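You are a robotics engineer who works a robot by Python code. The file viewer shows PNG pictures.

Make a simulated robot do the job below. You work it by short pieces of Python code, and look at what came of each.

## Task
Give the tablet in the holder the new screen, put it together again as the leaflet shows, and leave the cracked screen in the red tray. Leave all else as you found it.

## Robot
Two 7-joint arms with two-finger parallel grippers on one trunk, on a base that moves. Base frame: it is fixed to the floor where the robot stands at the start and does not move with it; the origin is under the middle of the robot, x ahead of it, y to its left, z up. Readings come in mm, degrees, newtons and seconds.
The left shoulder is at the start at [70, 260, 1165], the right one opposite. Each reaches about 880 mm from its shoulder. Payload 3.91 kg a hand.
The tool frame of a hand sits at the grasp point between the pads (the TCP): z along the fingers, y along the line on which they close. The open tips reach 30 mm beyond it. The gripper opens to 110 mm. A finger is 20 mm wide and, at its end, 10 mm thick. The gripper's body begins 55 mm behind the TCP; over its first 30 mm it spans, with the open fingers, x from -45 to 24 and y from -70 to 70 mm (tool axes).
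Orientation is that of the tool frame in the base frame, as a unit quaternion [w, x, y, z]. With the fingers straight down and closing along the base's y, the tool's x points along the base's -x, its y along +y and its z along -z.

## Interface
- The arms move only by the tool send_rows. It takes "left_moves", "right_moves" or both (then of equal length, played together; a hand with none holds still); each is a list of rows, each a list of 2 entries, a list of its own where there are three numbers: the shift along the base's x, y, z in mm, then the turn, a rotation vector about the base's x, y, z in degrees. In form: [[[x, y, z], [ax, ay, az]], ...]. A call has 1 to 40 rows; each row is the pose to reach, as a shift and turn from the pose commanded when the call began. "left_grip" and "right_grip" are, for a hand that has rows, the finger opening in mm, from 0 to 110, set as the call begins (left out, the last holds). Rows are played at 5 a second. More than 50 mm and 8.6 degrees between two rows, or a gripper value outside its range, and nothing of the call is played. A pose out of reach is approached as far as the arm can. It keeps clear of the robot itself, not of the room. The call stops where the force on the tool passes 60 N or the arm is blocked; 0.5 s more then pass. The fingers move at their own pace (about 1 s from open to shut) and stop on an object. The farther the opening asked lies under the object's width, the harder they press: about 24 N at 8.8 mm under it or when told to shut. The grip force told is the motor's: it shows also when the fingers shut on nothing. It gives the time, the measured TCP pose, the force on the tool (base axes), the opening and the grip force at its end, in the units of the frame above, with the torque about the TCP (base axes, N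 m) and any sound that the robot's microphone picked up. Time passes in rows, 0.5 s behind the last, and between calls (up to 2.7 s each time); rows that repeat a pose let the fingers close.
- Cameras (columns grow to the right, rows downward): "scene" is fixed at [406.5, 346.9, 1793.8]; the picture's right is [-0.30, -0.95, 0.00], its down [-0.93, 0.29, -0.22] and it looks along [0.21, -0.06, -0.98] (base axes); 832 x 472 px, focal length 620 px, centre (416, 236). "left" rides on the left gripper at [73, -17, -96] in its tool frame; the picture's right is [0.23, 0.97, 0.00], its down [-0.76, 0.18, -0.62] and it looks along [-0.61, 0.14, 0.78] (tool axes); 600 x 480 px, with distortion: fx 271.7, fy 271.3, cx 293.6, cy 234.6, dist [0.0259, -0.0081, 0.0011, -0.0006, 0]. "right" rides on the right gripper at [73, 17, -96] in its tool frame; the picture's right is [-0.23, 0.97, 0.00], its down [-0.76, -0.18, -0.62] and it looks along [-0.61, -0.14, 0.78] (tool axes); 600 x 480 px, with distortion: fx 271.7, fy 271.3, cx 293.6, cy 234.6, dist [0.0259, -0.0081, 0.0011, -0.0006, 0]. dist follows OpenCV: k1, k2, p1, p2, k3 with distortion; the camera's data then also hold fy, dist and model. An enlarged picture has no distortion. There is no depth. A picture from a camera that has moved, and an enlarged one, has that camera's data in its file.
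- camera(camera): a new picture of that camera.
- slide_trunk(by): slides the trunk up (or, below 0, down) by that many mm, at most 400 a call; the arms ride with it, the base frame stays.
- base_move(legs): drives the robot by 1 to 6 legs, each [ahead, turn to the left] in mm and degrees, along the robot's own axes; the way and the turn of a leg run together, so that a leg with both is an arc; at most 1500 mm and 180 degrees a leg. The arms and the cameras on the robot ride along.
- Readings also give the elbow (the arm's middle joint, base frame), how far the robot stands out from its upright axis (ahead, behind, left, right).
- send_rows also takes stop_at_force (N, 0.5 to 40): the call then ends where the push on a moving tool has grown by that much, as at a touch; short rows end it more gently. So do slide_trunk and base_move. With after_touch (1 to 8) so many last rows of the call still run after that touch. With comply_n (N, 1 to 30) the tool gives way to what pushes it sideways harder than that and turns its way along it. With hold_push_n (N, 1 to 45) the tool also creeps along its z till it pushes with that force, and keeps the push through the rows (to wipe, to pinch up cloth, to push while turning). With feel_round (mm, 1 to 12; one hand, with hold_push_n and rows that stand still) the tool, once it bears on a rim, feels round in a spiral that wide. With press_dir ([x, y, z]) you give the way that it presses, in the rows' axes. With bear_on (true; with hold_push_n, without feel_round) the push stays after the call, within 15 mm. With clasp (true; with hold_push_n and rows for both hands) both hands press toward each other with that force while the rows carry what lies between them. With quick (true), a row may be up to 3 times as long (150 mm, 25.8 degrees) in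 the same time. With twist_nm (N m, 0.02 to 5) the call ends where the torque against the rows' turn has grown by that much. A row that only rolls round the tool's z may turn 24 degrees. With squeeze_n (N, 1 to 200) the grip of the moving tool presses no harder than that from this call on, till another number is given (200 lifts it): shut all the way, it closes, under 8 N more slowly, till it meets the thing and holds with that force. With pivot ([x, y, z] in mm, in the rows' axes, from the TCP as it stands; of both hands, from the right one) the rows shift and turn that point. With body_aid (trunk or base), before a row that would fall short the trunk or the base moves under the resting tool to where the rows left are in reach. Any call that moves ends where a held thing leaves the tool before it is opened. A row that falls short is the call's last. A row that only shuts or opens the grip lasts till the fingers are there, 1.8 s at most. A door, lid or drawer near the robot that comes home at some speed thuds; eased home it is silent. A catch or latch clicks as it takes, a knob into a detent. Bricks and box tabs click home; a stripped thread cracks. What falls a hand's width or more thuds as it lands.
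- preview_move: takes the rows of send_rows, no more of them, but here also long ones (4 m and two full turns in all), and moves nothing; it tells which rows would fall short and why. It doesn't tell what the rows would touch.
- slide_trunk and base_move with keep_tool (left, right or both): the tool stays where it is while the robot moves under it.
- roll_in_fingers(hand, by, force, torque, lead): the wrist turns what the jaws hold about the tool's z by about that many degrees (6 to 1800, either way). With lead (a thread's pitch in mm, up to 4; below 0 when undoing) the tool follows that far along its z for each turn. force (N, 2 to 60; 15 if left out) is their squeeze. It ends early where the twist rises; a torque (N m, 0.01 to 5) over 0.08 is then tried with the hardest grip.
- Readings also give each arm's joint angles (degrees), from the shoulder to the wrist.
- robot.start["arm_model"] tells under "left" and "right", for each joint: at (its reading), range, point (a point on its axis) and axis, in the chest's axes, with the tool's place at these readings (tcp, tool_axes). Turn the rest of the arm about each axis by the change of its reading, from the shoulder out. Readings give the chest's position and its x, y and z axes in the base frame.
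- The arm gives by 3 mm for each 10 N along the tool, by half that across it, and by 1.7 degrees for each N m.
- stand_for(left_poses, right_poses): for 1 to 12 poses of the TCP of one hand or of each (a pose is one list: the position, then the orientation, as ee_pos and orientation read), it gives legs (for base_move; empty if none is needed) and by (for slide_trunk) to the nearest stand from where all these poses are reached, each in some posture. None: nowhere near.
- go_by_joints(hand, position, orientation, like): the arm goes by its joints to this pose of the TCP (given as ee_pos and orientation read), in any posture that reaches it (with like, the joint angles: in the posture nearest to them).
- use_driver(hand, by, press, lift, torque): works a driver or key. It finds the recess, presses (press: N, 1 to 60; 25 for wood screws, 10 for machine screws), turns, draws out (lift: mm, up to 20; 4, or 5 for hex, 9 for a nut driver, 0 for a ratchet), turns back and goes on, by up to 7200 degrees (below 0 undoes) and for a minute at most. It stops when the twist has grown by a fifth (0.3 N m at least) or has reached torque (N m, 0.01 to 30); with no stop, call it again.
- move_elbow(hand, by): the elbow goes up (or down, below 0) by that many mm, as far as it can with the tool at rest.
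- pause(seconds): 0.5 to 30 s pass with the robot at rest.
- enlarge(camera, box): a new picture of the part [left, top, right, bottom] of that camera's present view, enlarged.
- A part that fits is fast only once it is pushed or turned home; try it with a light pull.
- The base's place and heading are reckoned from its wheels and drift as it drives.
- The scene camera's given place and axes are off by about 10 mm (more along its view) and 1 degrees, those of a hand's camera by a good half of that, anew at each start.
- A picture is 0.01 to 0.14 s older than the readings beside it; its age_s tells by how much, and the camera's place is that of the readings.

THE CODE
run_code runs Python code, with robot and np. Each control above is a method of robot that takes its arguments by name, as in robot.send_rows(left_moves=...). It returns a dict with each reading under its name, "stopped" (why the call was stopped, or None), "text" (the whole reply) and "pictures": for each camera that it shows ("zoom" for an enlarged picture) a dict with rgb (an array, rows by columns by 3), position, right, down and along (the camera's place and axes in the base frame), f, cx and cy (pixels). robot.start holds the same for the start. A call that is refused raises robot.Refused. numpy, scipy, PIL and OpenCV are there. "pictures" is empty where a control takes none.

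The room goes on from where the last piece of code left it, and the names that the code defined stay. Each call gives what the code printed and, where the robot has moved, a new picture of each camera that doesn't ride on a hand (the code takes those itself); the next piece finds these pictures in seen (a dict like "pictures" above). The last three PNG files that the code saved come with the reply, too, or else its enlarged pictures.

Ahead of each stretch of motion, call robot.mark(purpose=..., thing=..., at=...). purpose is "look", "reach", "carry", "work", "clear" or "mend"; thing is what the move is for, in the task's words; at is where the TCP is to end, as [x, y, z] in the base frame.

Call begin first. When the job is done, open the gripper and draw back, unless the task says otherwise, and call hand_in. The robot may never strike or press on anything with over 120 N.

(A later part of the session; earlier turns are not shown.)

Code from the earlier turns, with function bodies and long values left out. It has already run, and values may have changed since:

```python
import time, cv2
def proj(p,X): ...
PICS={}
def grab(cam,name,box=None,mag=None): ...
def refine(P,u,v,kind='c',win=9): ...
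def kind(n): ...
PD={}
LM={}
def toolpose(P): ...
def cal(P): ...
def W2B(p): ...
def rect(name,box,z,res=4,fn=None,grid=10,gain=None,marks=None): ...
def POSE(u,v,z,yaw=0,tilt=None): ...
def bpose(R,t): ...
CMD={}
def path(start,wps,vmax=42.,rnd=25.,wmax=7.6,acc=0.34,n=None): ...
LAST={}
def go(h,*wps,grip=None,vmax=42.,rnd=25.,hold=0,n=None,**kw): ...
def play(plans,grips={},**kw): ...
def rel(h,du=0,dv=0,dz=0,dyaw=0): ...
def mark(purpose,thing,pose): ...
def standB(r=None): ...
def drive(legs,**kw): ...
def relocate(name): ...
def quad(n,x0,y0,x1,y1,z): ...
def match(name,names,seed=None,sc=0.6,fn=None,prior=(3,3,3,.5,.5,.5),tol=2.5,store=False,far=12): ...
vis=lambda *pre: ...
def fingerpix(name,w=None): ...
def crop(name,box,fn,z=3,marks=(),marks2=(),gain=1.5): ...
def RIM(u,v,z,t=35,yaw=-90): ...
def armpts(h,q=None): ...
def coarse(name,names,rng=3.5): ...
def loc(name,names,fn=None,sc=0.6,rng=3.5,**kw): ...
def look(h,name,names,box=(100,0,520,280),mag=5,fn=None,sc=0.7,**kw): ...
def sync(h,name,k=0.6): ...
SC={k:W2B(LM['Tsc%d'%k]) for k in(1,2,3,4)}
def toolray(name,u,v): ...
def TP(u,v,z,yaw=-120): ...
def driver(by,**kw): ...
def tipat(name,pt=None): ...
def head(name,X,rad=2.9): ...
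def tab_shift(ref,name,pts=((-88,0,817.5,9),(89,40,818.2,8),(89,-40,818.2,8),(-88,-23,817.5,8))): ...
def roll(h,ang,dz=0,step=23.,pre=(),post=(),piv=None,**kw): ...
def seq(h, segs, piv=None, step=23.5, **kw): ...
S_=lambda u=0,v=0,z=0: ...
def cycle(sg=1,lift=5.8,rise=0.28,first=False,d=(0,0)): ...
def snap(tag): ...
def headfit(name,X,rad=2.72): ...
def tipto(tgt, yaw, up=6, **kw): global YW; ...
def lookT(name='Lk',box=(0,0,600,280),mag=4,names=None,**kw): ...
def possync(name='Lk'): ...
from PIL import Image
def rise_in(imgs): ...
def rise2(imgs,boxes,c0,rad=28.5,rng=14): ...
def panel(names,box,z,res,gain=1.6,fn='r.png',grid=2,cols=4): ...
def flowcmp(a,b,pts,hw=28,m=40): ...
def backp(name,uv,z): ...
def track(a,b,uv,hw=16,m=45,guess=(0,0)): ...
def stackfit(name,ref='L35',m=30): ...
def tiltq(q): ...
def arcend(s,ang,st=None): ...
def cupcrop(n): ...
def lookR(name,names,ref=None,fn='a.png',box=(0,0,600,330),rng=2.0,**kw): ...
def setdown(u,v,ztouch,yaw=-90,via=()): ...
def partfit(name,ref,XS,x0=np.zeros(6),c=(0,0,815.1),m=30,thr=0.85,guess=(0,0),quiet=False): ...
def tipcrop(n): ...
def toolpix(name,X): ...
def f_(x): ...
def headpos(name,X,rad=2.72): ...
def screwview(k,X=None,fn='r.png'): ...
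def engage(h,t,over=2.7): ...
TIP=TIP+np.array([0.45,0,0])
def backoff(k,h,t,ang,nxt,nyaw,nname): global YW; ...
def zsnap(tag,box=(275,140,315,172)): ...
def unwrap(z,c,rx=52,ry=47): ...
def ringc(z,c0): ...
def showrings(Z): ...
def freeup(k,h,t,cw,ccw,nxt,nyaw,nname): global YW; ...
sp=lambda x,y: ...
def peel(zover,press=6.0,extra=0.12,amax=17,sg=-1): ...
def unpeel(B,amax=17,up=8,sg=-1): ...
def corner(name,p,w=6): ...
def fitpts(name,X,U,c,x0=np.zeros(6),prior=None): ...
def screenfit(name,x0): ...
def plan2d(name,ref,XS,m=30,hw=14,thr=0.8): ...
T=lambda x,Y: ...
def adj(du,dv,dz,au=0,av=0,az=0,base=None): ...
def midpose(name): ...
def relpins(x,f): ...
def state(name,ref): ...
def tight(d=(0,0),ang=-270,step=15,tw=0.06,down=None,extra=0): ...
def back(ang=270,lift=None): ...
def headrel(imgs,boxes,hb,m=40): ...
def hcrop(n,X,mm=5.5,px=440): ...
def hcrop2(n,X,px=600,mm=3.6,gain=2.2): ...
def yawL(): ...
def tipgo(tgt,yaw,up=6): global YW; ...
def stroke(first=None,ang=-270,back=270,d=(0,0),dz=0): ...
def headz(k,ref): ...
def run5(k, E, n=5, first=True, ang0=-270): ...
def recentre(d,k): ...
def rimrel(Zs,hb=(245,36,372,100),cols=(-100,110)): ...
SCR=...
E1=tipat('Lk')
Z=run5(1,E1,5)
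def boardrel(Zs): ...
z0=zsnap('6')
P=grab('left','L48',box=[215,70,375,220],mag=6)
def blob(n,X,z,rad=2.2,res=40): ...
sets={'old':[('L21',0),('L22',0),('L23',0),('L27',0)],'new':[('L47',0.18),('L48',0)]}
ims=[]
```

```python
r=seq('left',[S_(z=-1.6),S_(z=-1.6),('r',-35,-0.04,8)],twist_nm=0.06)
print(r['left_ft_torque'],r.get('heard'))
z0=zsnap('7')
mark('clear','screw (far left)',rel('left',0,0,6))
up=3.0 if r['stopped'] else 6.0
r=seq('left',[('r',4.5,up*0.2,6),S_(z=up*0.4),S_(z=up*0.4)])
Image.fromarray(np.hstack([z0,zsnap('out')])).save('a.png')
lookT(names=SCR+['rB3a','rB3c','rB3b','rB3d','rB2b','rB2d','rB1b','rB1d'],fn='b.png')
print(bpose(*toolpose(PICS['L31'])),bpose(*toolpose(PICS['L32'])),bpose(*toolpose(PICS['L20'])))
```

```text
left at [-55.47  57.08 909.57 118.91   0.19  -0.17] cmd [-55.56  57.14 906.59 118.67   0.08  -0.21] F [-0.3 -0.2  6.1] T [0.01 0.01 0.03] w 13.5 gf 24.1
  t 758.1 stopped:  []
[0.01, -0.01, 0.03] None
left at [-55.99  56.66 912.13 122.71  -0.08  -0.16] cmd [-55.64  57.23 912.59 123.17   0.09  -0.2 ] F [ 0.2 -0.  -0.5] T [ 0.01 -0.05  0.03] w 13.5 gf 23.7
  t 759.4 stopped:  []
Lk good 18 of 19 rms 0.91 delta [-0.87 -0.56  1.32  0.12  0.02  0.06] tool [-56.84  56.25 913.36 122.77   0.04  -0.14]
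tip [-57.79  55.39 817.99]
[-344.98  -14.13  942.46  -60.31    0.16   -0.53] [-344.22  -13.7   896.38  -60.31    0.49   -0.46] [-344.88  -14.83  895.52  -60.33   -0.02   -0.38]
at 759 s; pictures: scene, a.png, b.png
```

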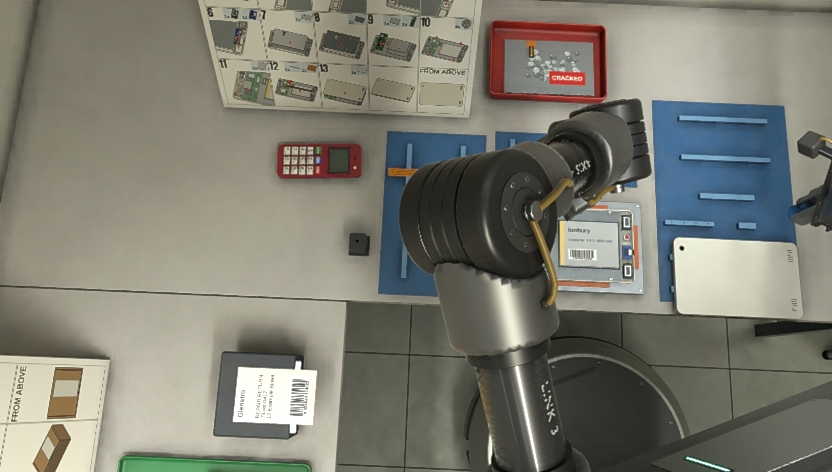

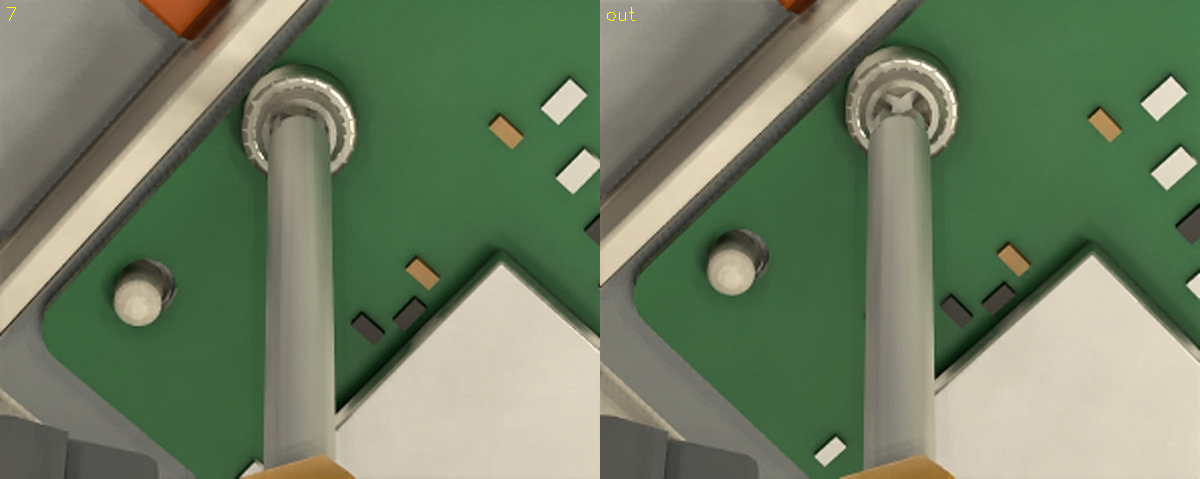

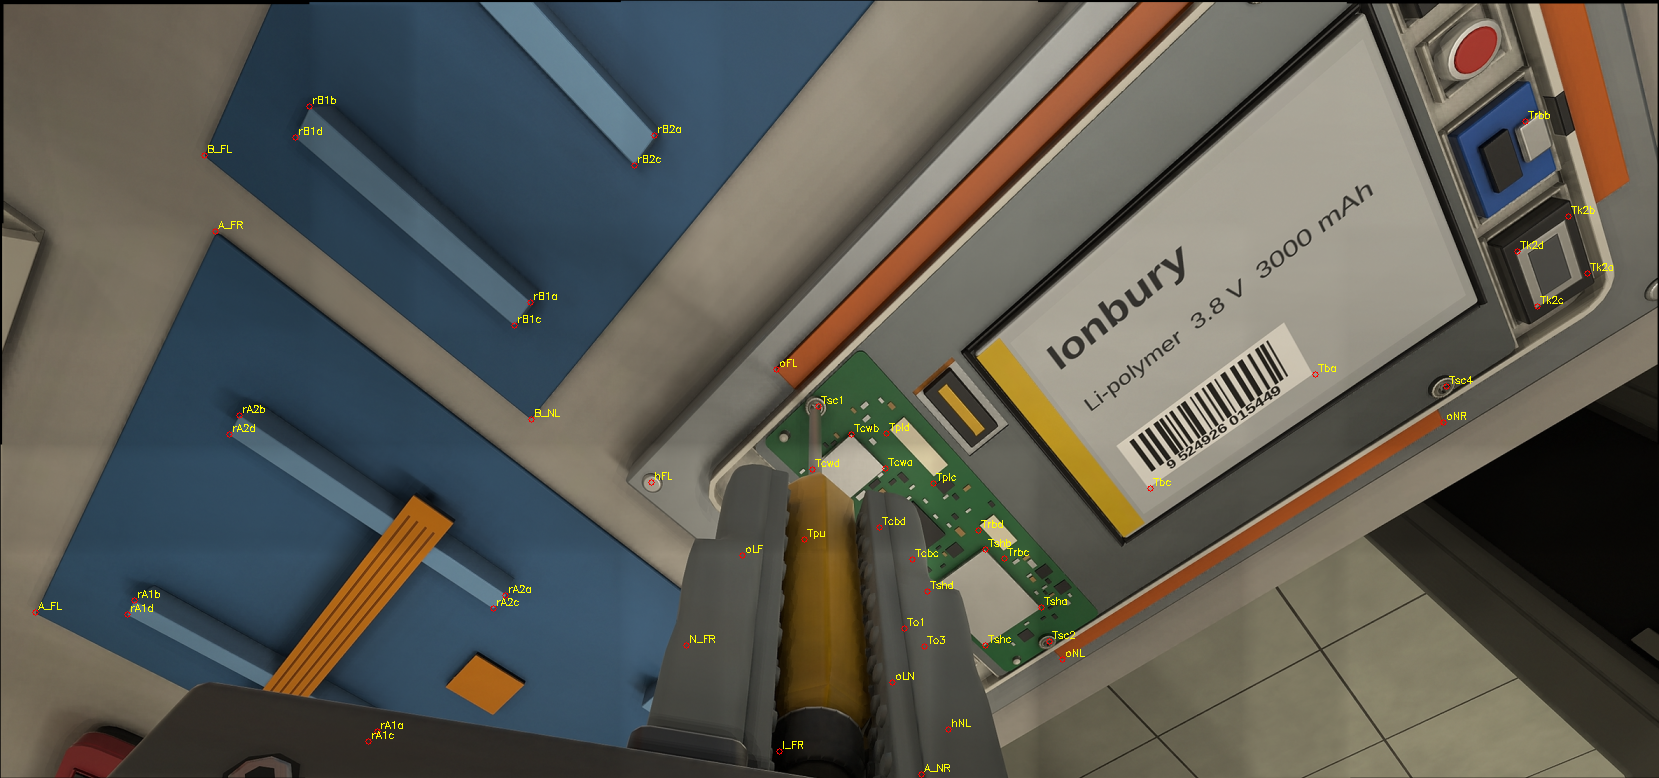

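```python
possync()
cur=W2B(CMD['left'][0]+CMD['left'][1]@TIP); y0=yawL(); tgt=np.array([-345.2,-15.0,846.]); n=14
v=np.minimum(1,np.minimum(np.arange(1,n+1),n+1-np.arange(1,n+1))*0.3); f=np.cumsum(v)/v.sum()
ps=[TP(cur[0],cur[1],cur[2]+4,y0)]
for i,s in enumerate(f):
    z=np.interp(s,[0,0.03,0.25,0.9,1],[cur[2]+4,cur[2]+12,856,856,850]); ps.append(TP(*(cur+(tgt-cur)*s)[:2],z,y0+(-60-y0)*s))
ps.append(TP(*tgt,-60))
mark('carry','screwdriver',TP(-345,-15,801,-60))
r=play({'left':ps},{},quick=True); YW=-60
P=look('left','L49',['t_NL','t_NR','A_NL','A_NR','rA1a','rA1c','rA2a','rA2c','hNL','A_FL','rA1b','rA1d','oLN'],box=(0,0,600,330),mag=4,fn='a.png',sc=0.6,prior=(3,3,3,.15,.15,.3))
t=tipat('L49'); print(t)
rect('L49',(-360,-30,-330,0),839,20,'r.png',grid=5,gain=3.5,marks=[t])
```

```text
left at [-346.6   -15.23  939.82  -60.33   -0.05    0.14] cmd [-346.43  -15.88  941.36  -60.      0.      0.  ] F [ 0.4 -0.1 -0.2] T [-0.    0.03  0.01] w 13.5 gf 24.4
  t 763.0 stopped:  []
L49 good 6 of 8 rms 0.36 delta [-0.09 -0.61  1.09  0.02 -0.01  0.1 ] tool [-346.77  -15.71  940.94  -60.23   -0.04    0.13]
[-345.76  -14.9   845.57]
at 763 s; pictures: scene, a.png, r.png
```

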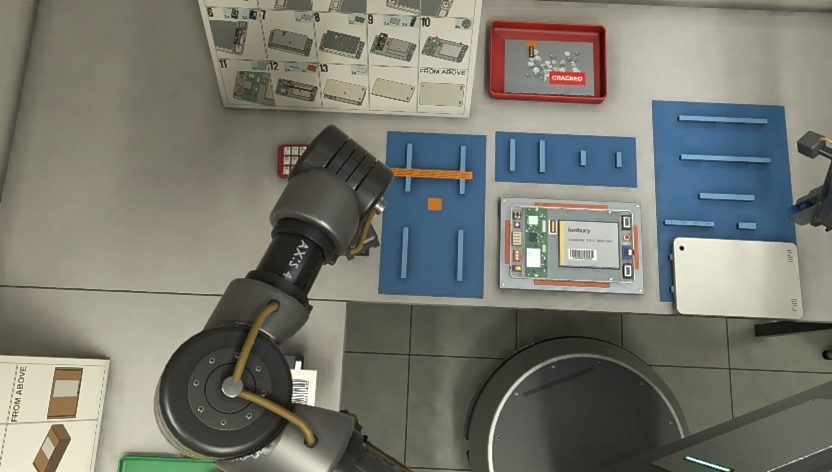

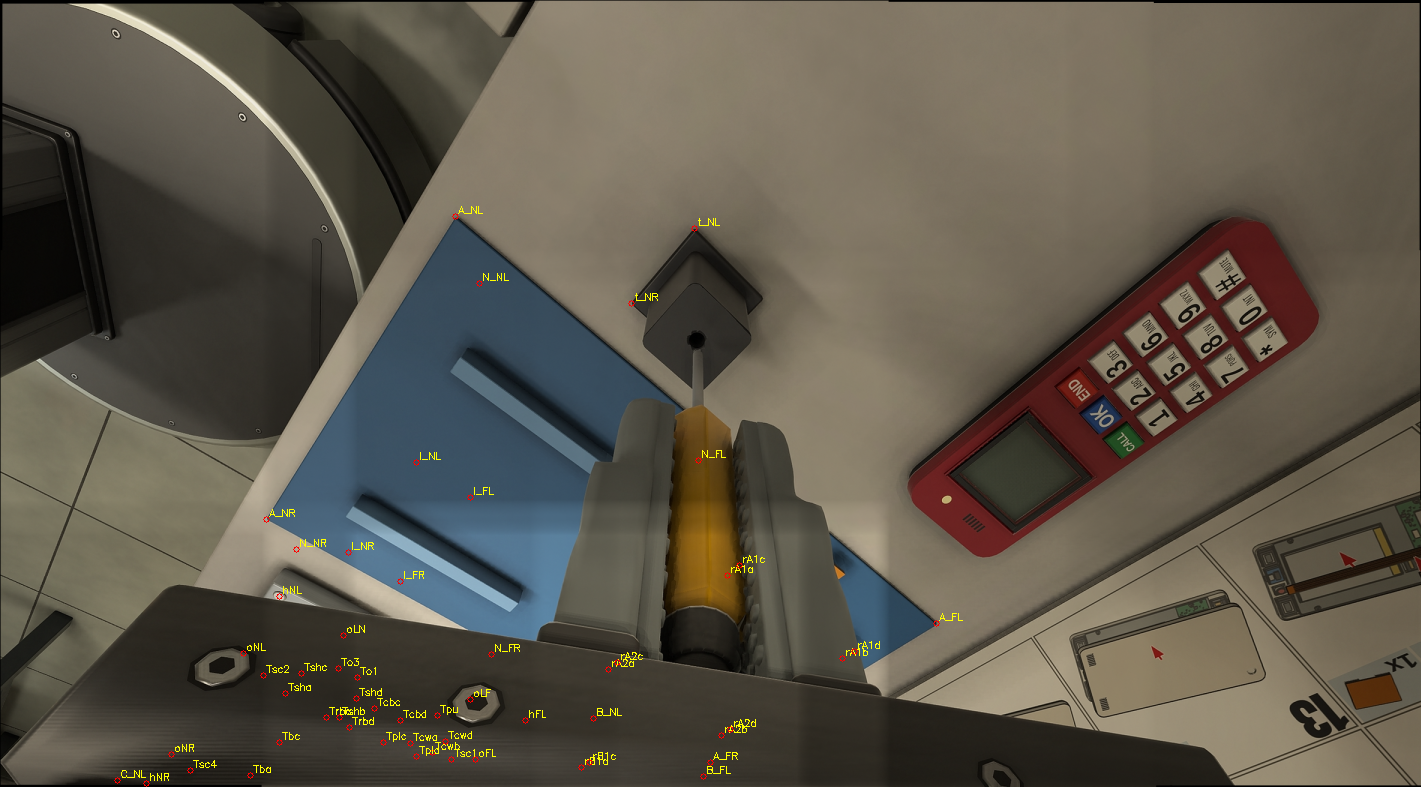

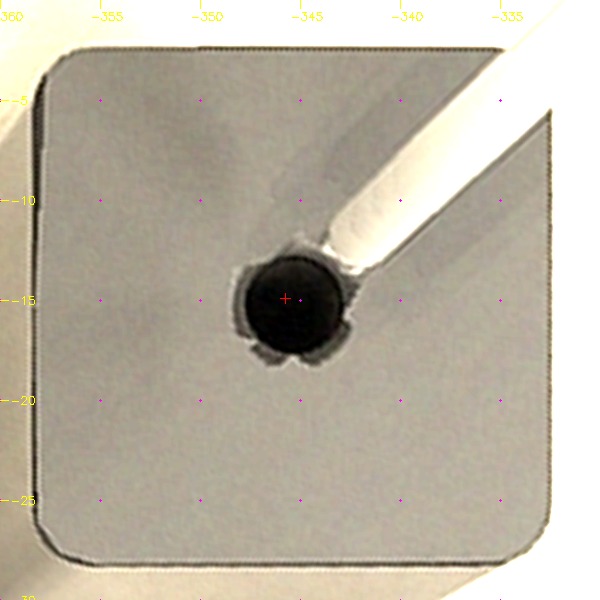

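```python
possync('L49')
s=[S_(0.4,-0.3,-2.5),S_(z=-4)]+[S_(z=-5)]*7+[S_(z=-3),S_(z=-2)]
r=seq('left',s,stop_at_force=5)
P=look('left','L50',['t_NL','t_NR','A_NL','A_NR','hNL','A_FL'],box=(0,0,600,330),mag=4,fn='a.png',sc=0.6,prior=(3,3,3,.15,.15,.3))
print(tipat('L50'))
for n in ['L15','L16','L17','L18','L9','L10','L11','L12','L13','L14','L7','L8']: print(n,bpose(*toolpose(PICS[n])).round(1),PICS[n].get('w'))
```

```text
left at [-345.66  -14.1   894.05  -60.34    0.01    0.06] cmd [-346.58  -16.08  894.43  -60.      0.      0.  ] F [-0.4  0.8  0. ] T [ 0.02 -0.02  0.02] w 13.5 gf 23.9
  t 765.5 stopped:  []
L50 good 6 of 6 rms 0.9 delta [-0.58 -2.07  0.9  -0.01  0.08 -0.06] tool [-346.33  -16.24  894.87  -60.39    0.01    0.14]
[-345.33  -15.36  799.51]
L15 [-38.8  26.5 848.5 -90.1   0.1  -0.1] 19.7
L16 [-38.8  26.1 857.1 -90.1   0.1  -0.1] 19.7
L17 [-225.2   60.8  838.7  -89.7    0.     0.3] 19.7
L18 [-224.1   60.3  831.1  -89.7    0.     0.2] 28.6
L9 [-34.3 -10.  847.6 -89.7   0.3   0.5] 12.5
L10 [-34.9  -9.6 849.8 -89.8   0.   -0. ] 12.6
L11 [-34.  -10.3 858.4 -89.7   0.3   0.3] 12.5
L12 [-291.3  110.3  845.8  -90.1    0.4    0.1] 12.5
L13 [-289.1  110.8  838.8  -90.    -0.    -0.2] 22.2
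L14 [-37.   28.6 851.8 -90.1  -0.2  -0.1] 27.4
L7 [-35.6 -10.3 861.4 -90.1  -0.2  -0.3] 23.7
L8 [-34.5  -8.9 847.9 -90.1  -0.3   0.2] 19.7
at 766 s; pictures: scene, a.png
```

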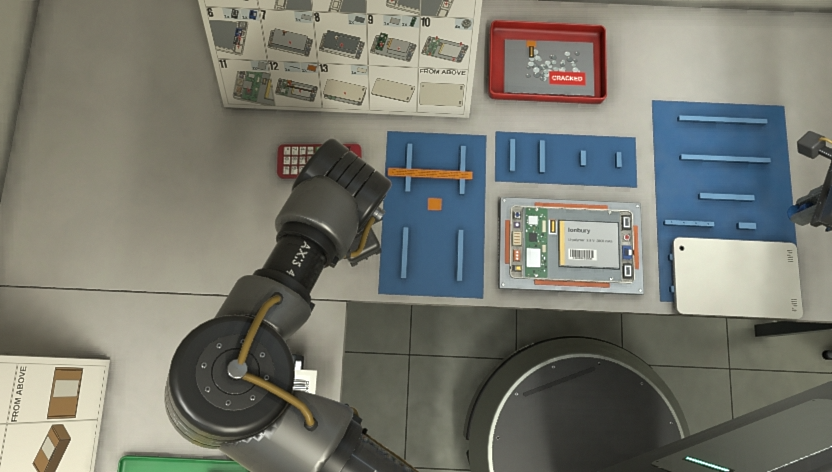

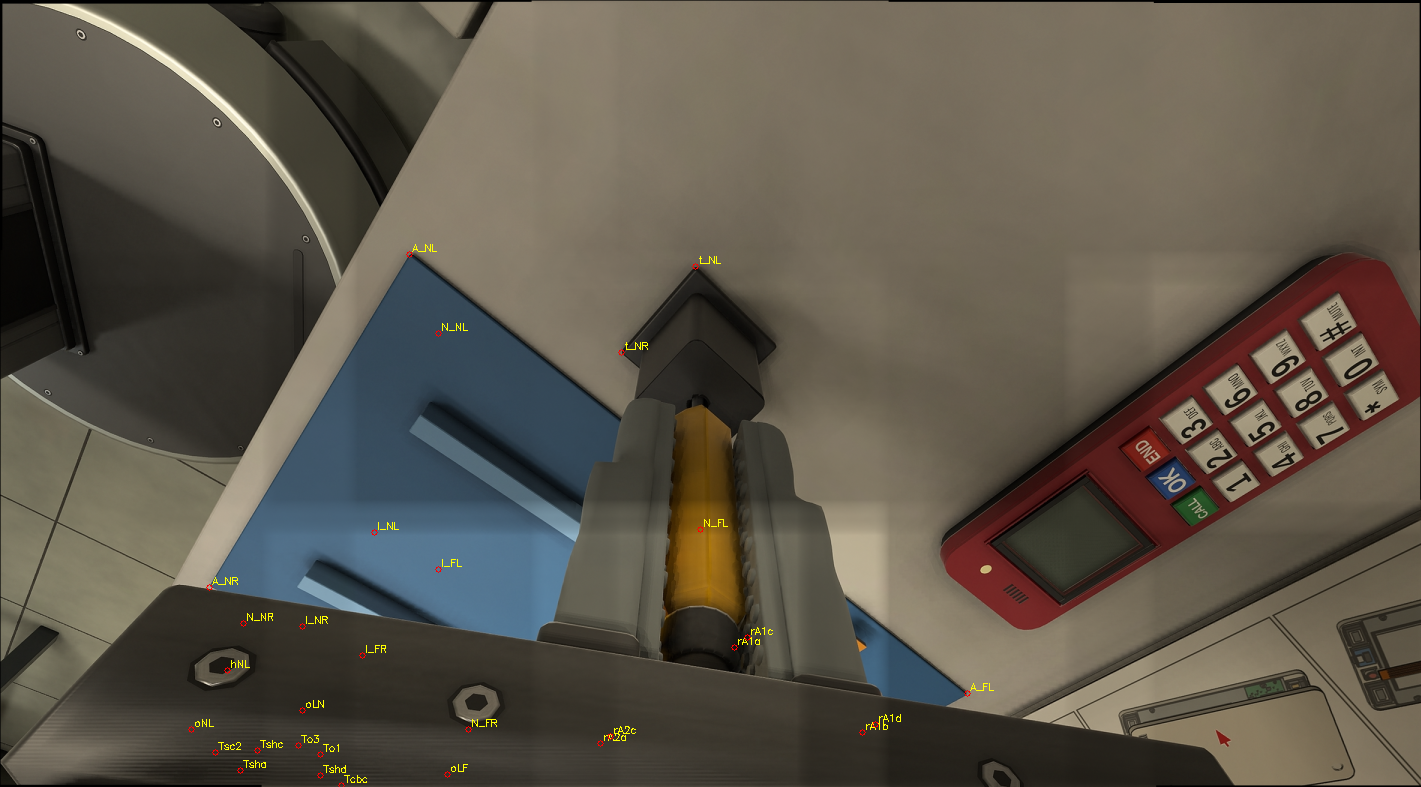

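```python
def hv(n,box=(170,60,420,260),w=600):
    P=PICS[n]; k=P['f']/271.7; x0=P['cx']-(293.6-box[0])*k; y0=P['cy']-(234.6-box[1])*k; s=w/((box[2]-box[0])*k); hgt=int(w*(box[3]-box[1])/(box[2]-box[0]))
    im=cv2.warpAffine(P['rgb'],np.array([[s,0,-s*x0],[0,s,-s*y0]]),(w,hgt),flags=cv2.INTER_AREA); im=np.clip(im*1.3,0,255).astype(np.uint8); cv2.putText(im,n,(5,22),0,0.7,(0,255,255),2); return im
b=(210,110,380,246)
Image.fromarray(np.vstack([np.hstack([hv(n,b) for n in('L14','L15','L16')]),np.hstack([hv(n,b) for n in('L17','L18','L8')]),np.hstack([hv(n,b) for n in('L9','L11','L13')])])).save('a.png')
rect('S0',(-500,195,-330,290),796,9,'b.png',grid=None)
```

```text
at 766 s; pictures: a.png, b.png
```

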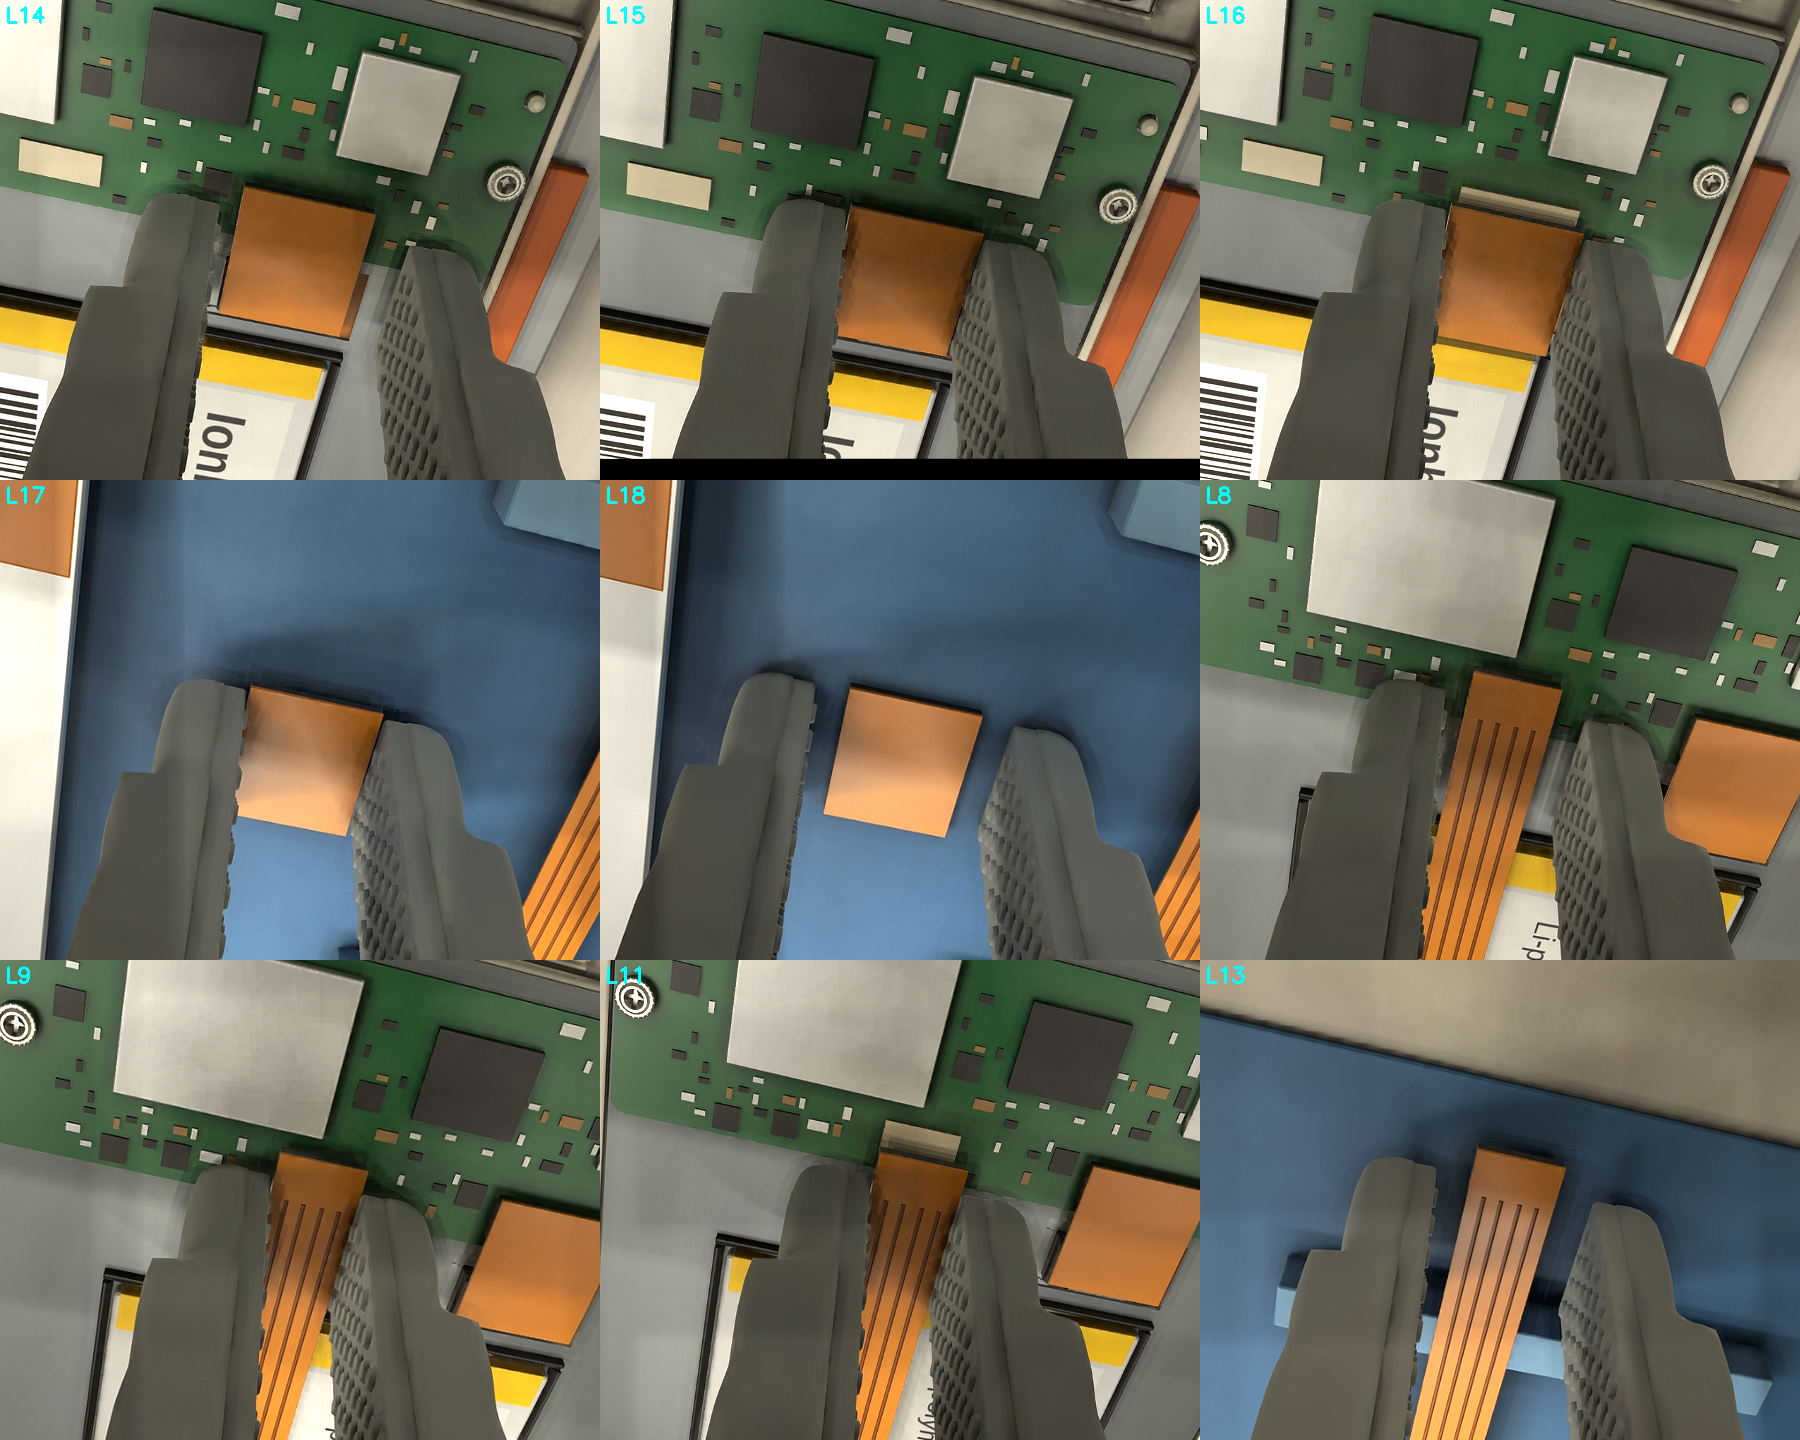

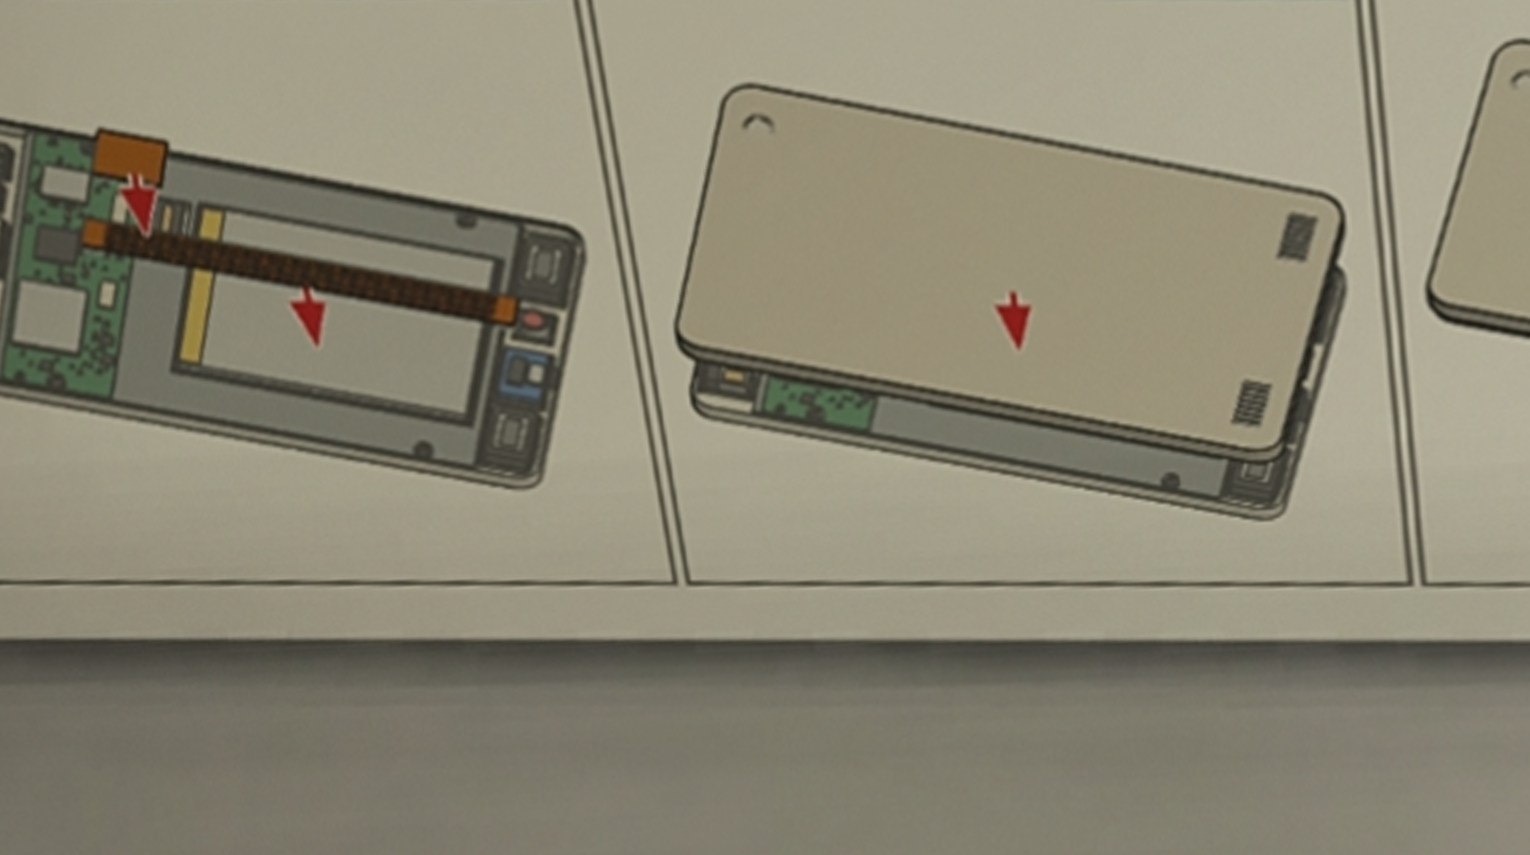

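```python
sync('left','L50',0.5); c=W2B(CMD['left'][0])
hov=POSE(-224.1,60.4,839.5,-90)
mark('clear','screwdriver',POSE(c[0]+40,c[1]+23,c[2]+1,-60))
p=[CMD['left']]*2+path(CMD['left'],[POSE(c[0]+43,c[1]+25,c[2]+1,-60),POSE(-229,58,872,-88),hov],vmax=36,rnd=22,acc=0.3)
r=play({'left':p[:2]},{'left':29})
mark('reach','plug',hov)
r=play({'left':p[2:]},{})
NA=['rA1a','rA1c','rA1b','rA1d','rA2a','rA2c','rA2b','rA2d','A_FL','A_FR','t_NR','t_NL','A_NL','B_NL','hFL']
P=look('left','L51',NA,box=(0,0,600,330),mag=4,fn='a.png',sc=0.6,prior=(3,3,3,.15,.15,.3))
rect('L51',(-245,40,-200,80),801.6,20,'r.png',grid=5,gain=1.3)
```

```text
left at [-345.73  -13.93  893.84  -60.34    0.01    0.07] cmd [-346.33  -16.24  894.87  -60.2     0.      0.07] F [ 0.1  0.  -0.1] T [0.   0.02 0.01] w 29.3 gf 0.1
  t 766.3 stopped:  []
left at [-223.78   61.03  838.05  -90.01   -0.42    0.02] cmd [-224.1   60.4  839.5  -90.     0.     0. ] F [0.6 0.2 0.1] T [-0.02 -0.02 -0.01] w 29.3 gf 0.0
  t 768.4 stopped:  []
L51 good 9 of 9 rms 0.65 delta [ 0.1  -0.61  0.76  0.08  0.04 -0.03] tool [-223.75   60.5   838.77  -90.04   -0.34    0.07]
at 768 s; pictures: scene, a.png, r.png
```

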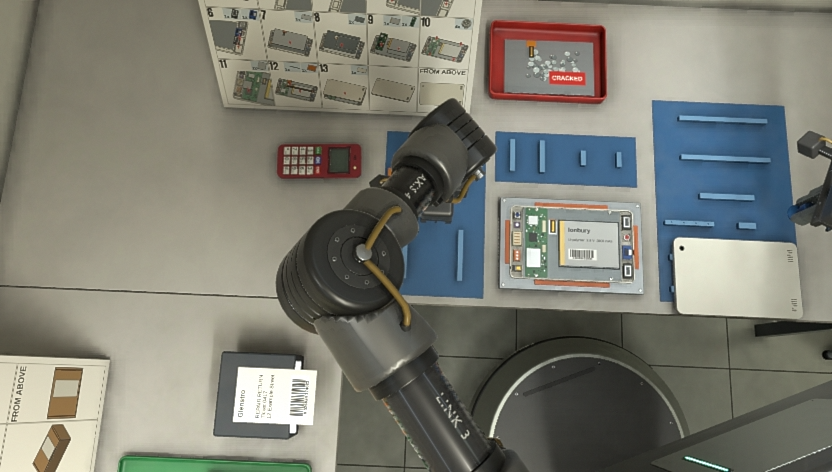

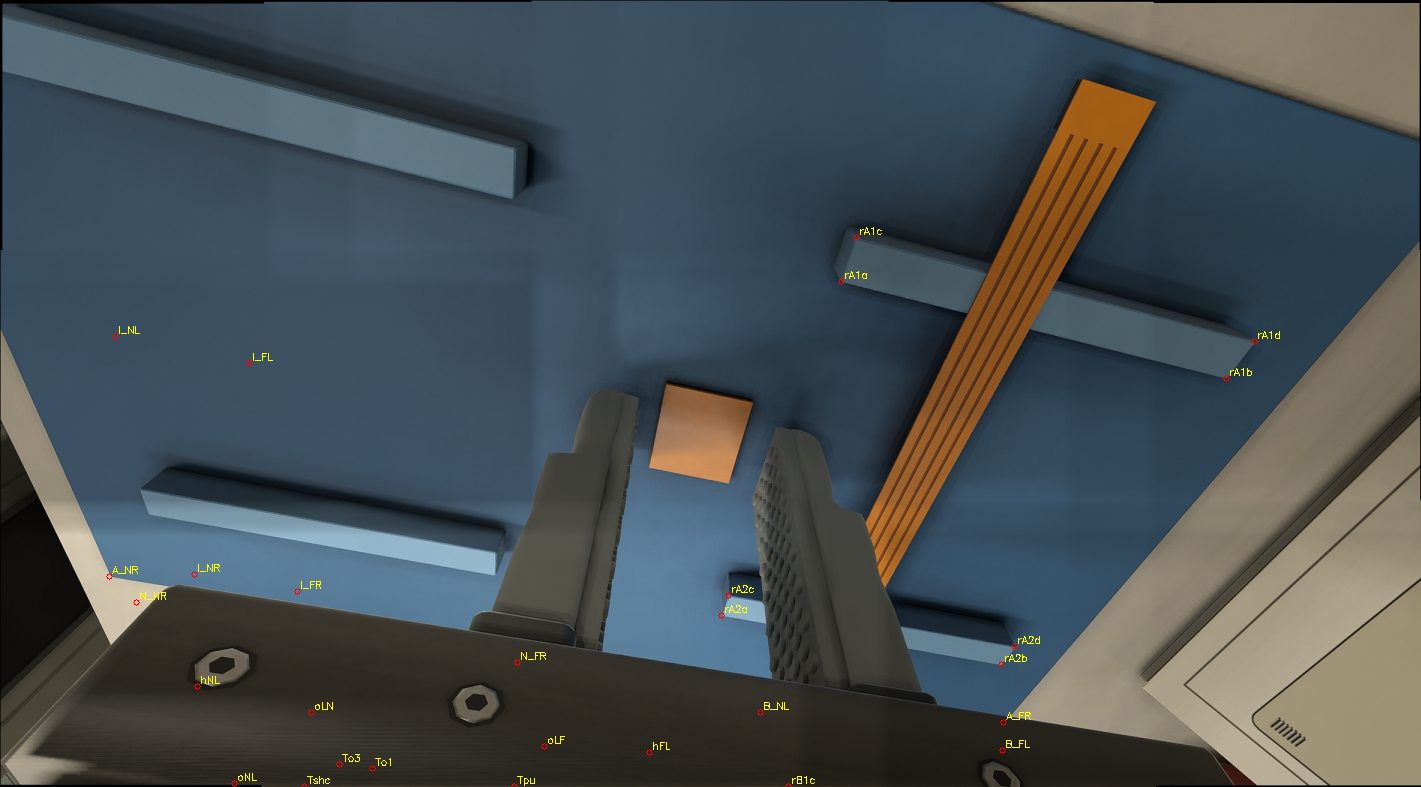

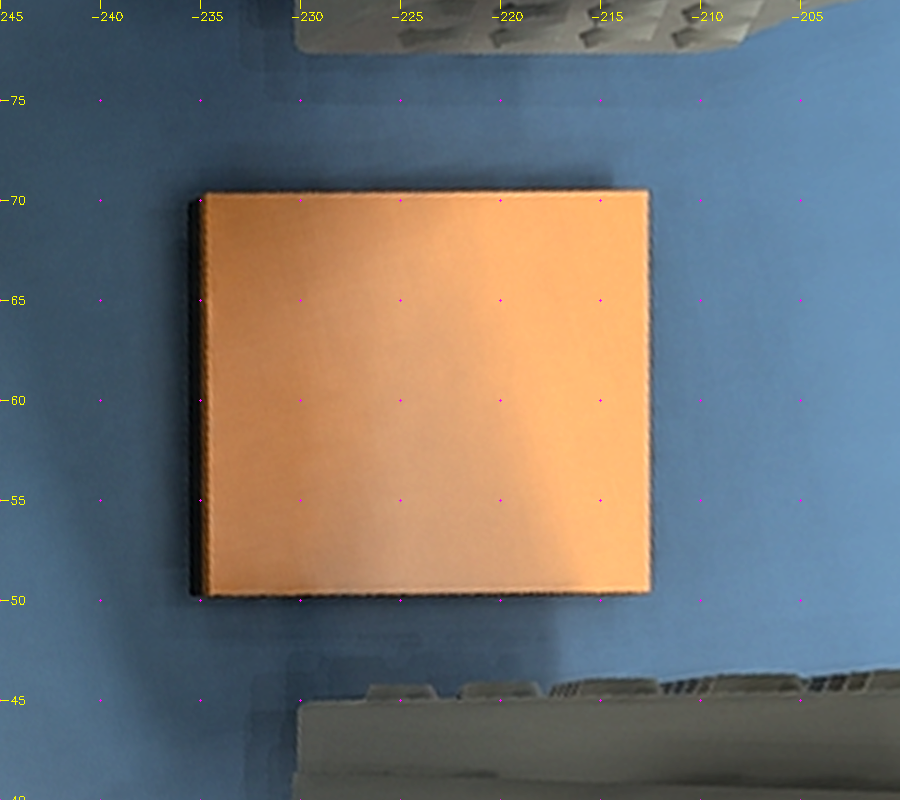

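```python
sync('left','L51',0.6)
tg=POSE(-223.8,60.4,830.7,-89.7); mark('reach','plug',tg)
r=go('left',tg,vmax=6,n=3)
P=look('left','L52',NA,box=(0,0,600,330),mag=4,prior=(3,3,3,.15,.15,.3))
Image.fromarray(hv('L52',(210,110,380,246),900)).save('a.png')
```

```text
left at [-223.17   62.82  830.56  -89.51    0.15   -0.09] cmd [-223.8   60.4  830.7  -89.7    0.    -0. ] F [0.5 0.3 2. ] T [-0.05  0.02 -0.03] w 29.4 gf 0.0
  t 769.3 stopped:  []
L52 good 9 of 9 rms 0.68 delta [-0.53 -2.48  0.27  0.06  0.08  0.04] tool [-223.84   60.49  830.75  -89.47    0.22   -0.01]
at 769 s; pictures: scene, a.png
```

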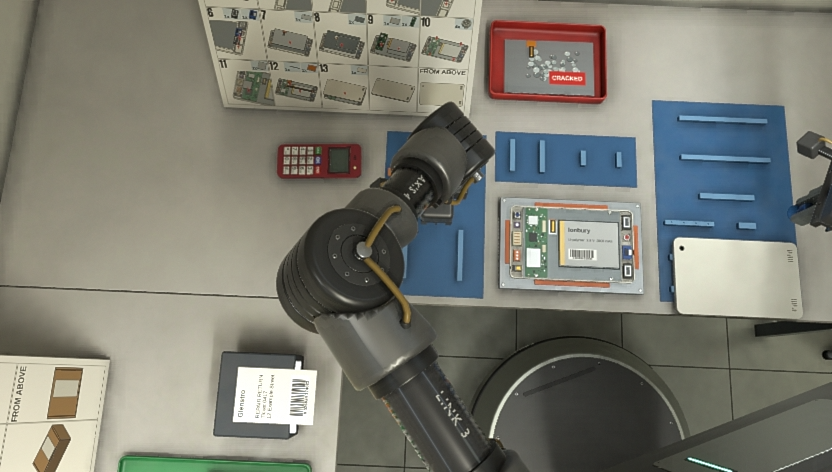

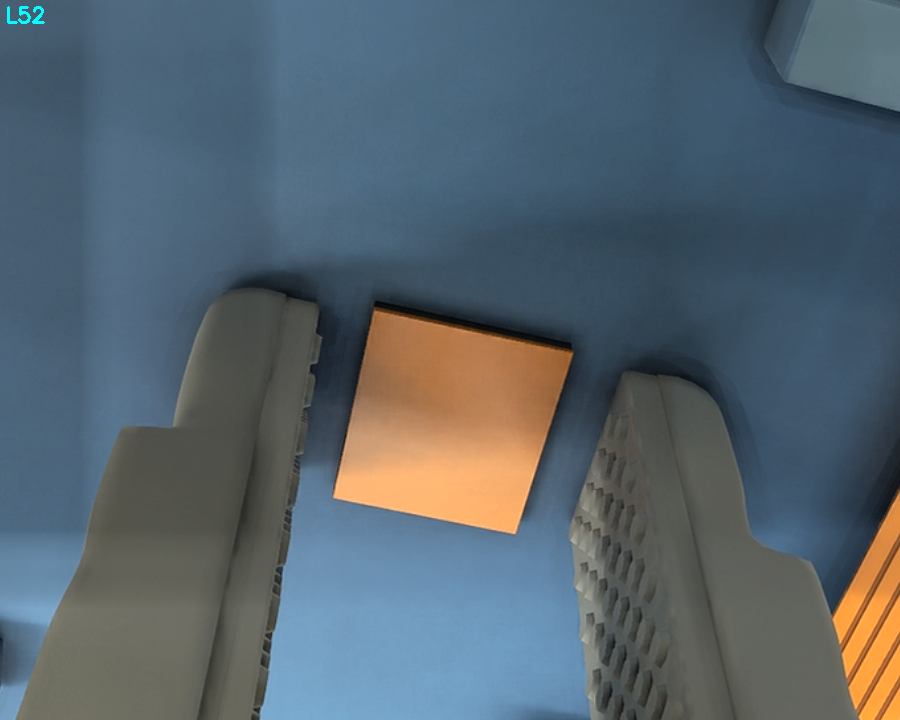

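```python
q=rel('left',0,0,0.6)
r=play({'left':[q]*4},{'left':0},squeeze_n=18)
P=look('left','L53',NA,box=(0,0,600,330),mag=4,prior=(3,3,3,.15,.15,.3))
Image.fromarray(np.hstack([hv(n,(210,110,380,246),800) for n in('L53','L17')])).save('a.png')
```

```text
left at [-223.09   62.66  830.61  -89.52    0.1    -0.06] cmd [-223.8   60.4  831.3  -89.7    0.    -0. ] F [-0.2 -0.3 -0.5] T [-0.03  0.01  0.  ] w 19.6 gf 16.5
  t 770.9 stopped:  []
L53 good 8 of 9 rms 0.55 delta [-0.55 -2.47  0.25  0.05  0.07  0.02] tool [-223.77   60.3   830.78  -89.5     0.16    0.02]
at 771 s; pictures: scene, a.png
```

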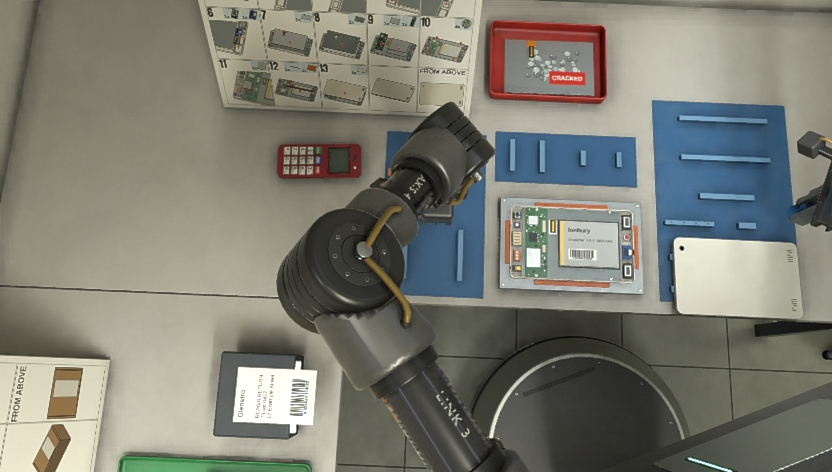

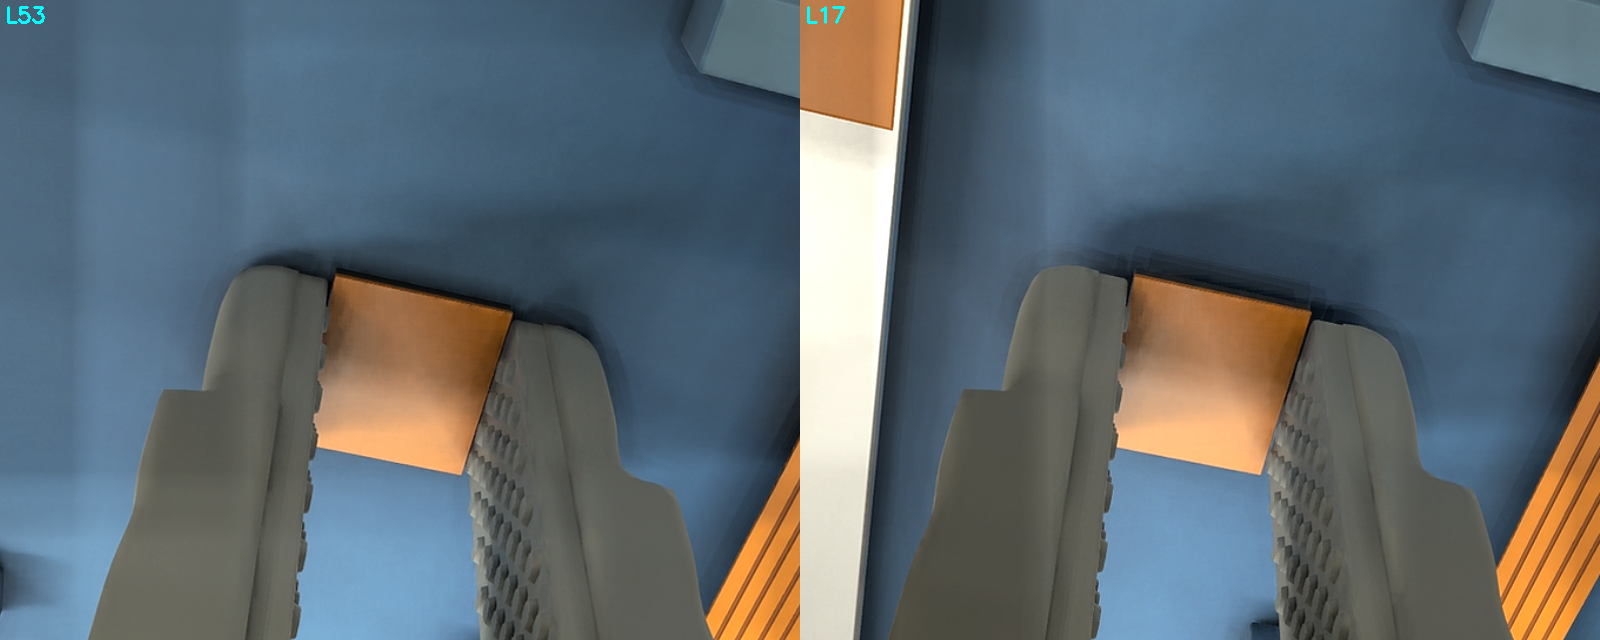

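```python
sync('left','L53',0.5)
hov=POSE(-38.8,26.7,852.6,-90.05); mark('carry','plug',POSE(-38.8,26.7,848.5,-90))
r=go('left',POSE(-221,60,868,-89.7),POSE(-42,27.3,872,-90),hov,vmax=36,rnd=18)
NB=['Tshd','Tshb','Tsha','Tshc','Tcwd','Tcwb','Tcwa','Tcbd','Tcbc']
NH=['oFL','hFL','oLF','oLN','oNL','hNL','B_NL','rB1a','rB1c','rB2a','rB2c','oNR','oFR','A_NR','rB1b','rB1d']
P=look('left','L54',NH,box=(0,0,600,330),mag=5,fn='a.png',sc=0.5,prior=(3,3,3,.15,.15,.3))
def offs(n,names):
    P=PICS[n]; out={}
    for k_ in names:
        u,v=proj(cal(P),LM[k_])[0]; k,w=kind(k_)
        if not(10<u<P['rgb'].shape[1]-10 and 10<v<P['rgb'].shape[0]-10): continue
        q=refine(P,u,v,k,9 if k=='c' else 18); out[k_]=(backp(n,q,W2B(LM[k_])[2])-W2B(LM[k_]))[:2]; print(k_,out[k_].round(2),end='; ')
    print(); return out
o=offs('L54',NB+['To1','To3','Tpu'])
Image.fromarray(np.hstack([hv(n,(210,110,380,246),800) for n in('L54','L15')])).save('b.png')
```

```text
left at [-38.42  26.57 853.21 -89.94   0.11  -0.3 ] cmd [-38.8   26.7  852.6  -90.05   0.     0.  ] F [-0.1 -0.   0.4] T [-0.    0.01  0.  ] w 19.6 gf 16.2
  t 773.1 stopped:  []
L54 good 8 of 10 rms 0.97 delta [-0.96  0.23 -0.48 -0.03  0.07 -0.08] tool [-39.48  26.66 852.64 -90.02   0.08  -0.23]
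Tshd [-0.36  0.17]; Tshb [-0.38  0.12]; Tsha [-0.4   0.11]; Tshc [-0.37  0.18]; Tcwd [-0.19  0.16]; Tcwb [-0.15  0.14]; Tcwa [-0.17  0.03]; Tcbd [-0.21  0.2 ]; Tcbc [-0.21  0.05]; To1 [ 0.62 -0.52]; To3 [ 0.62 -0.52]; Tpu [0.07 0.06];
at 773 s; pictures: scene, a.png, b.png
```

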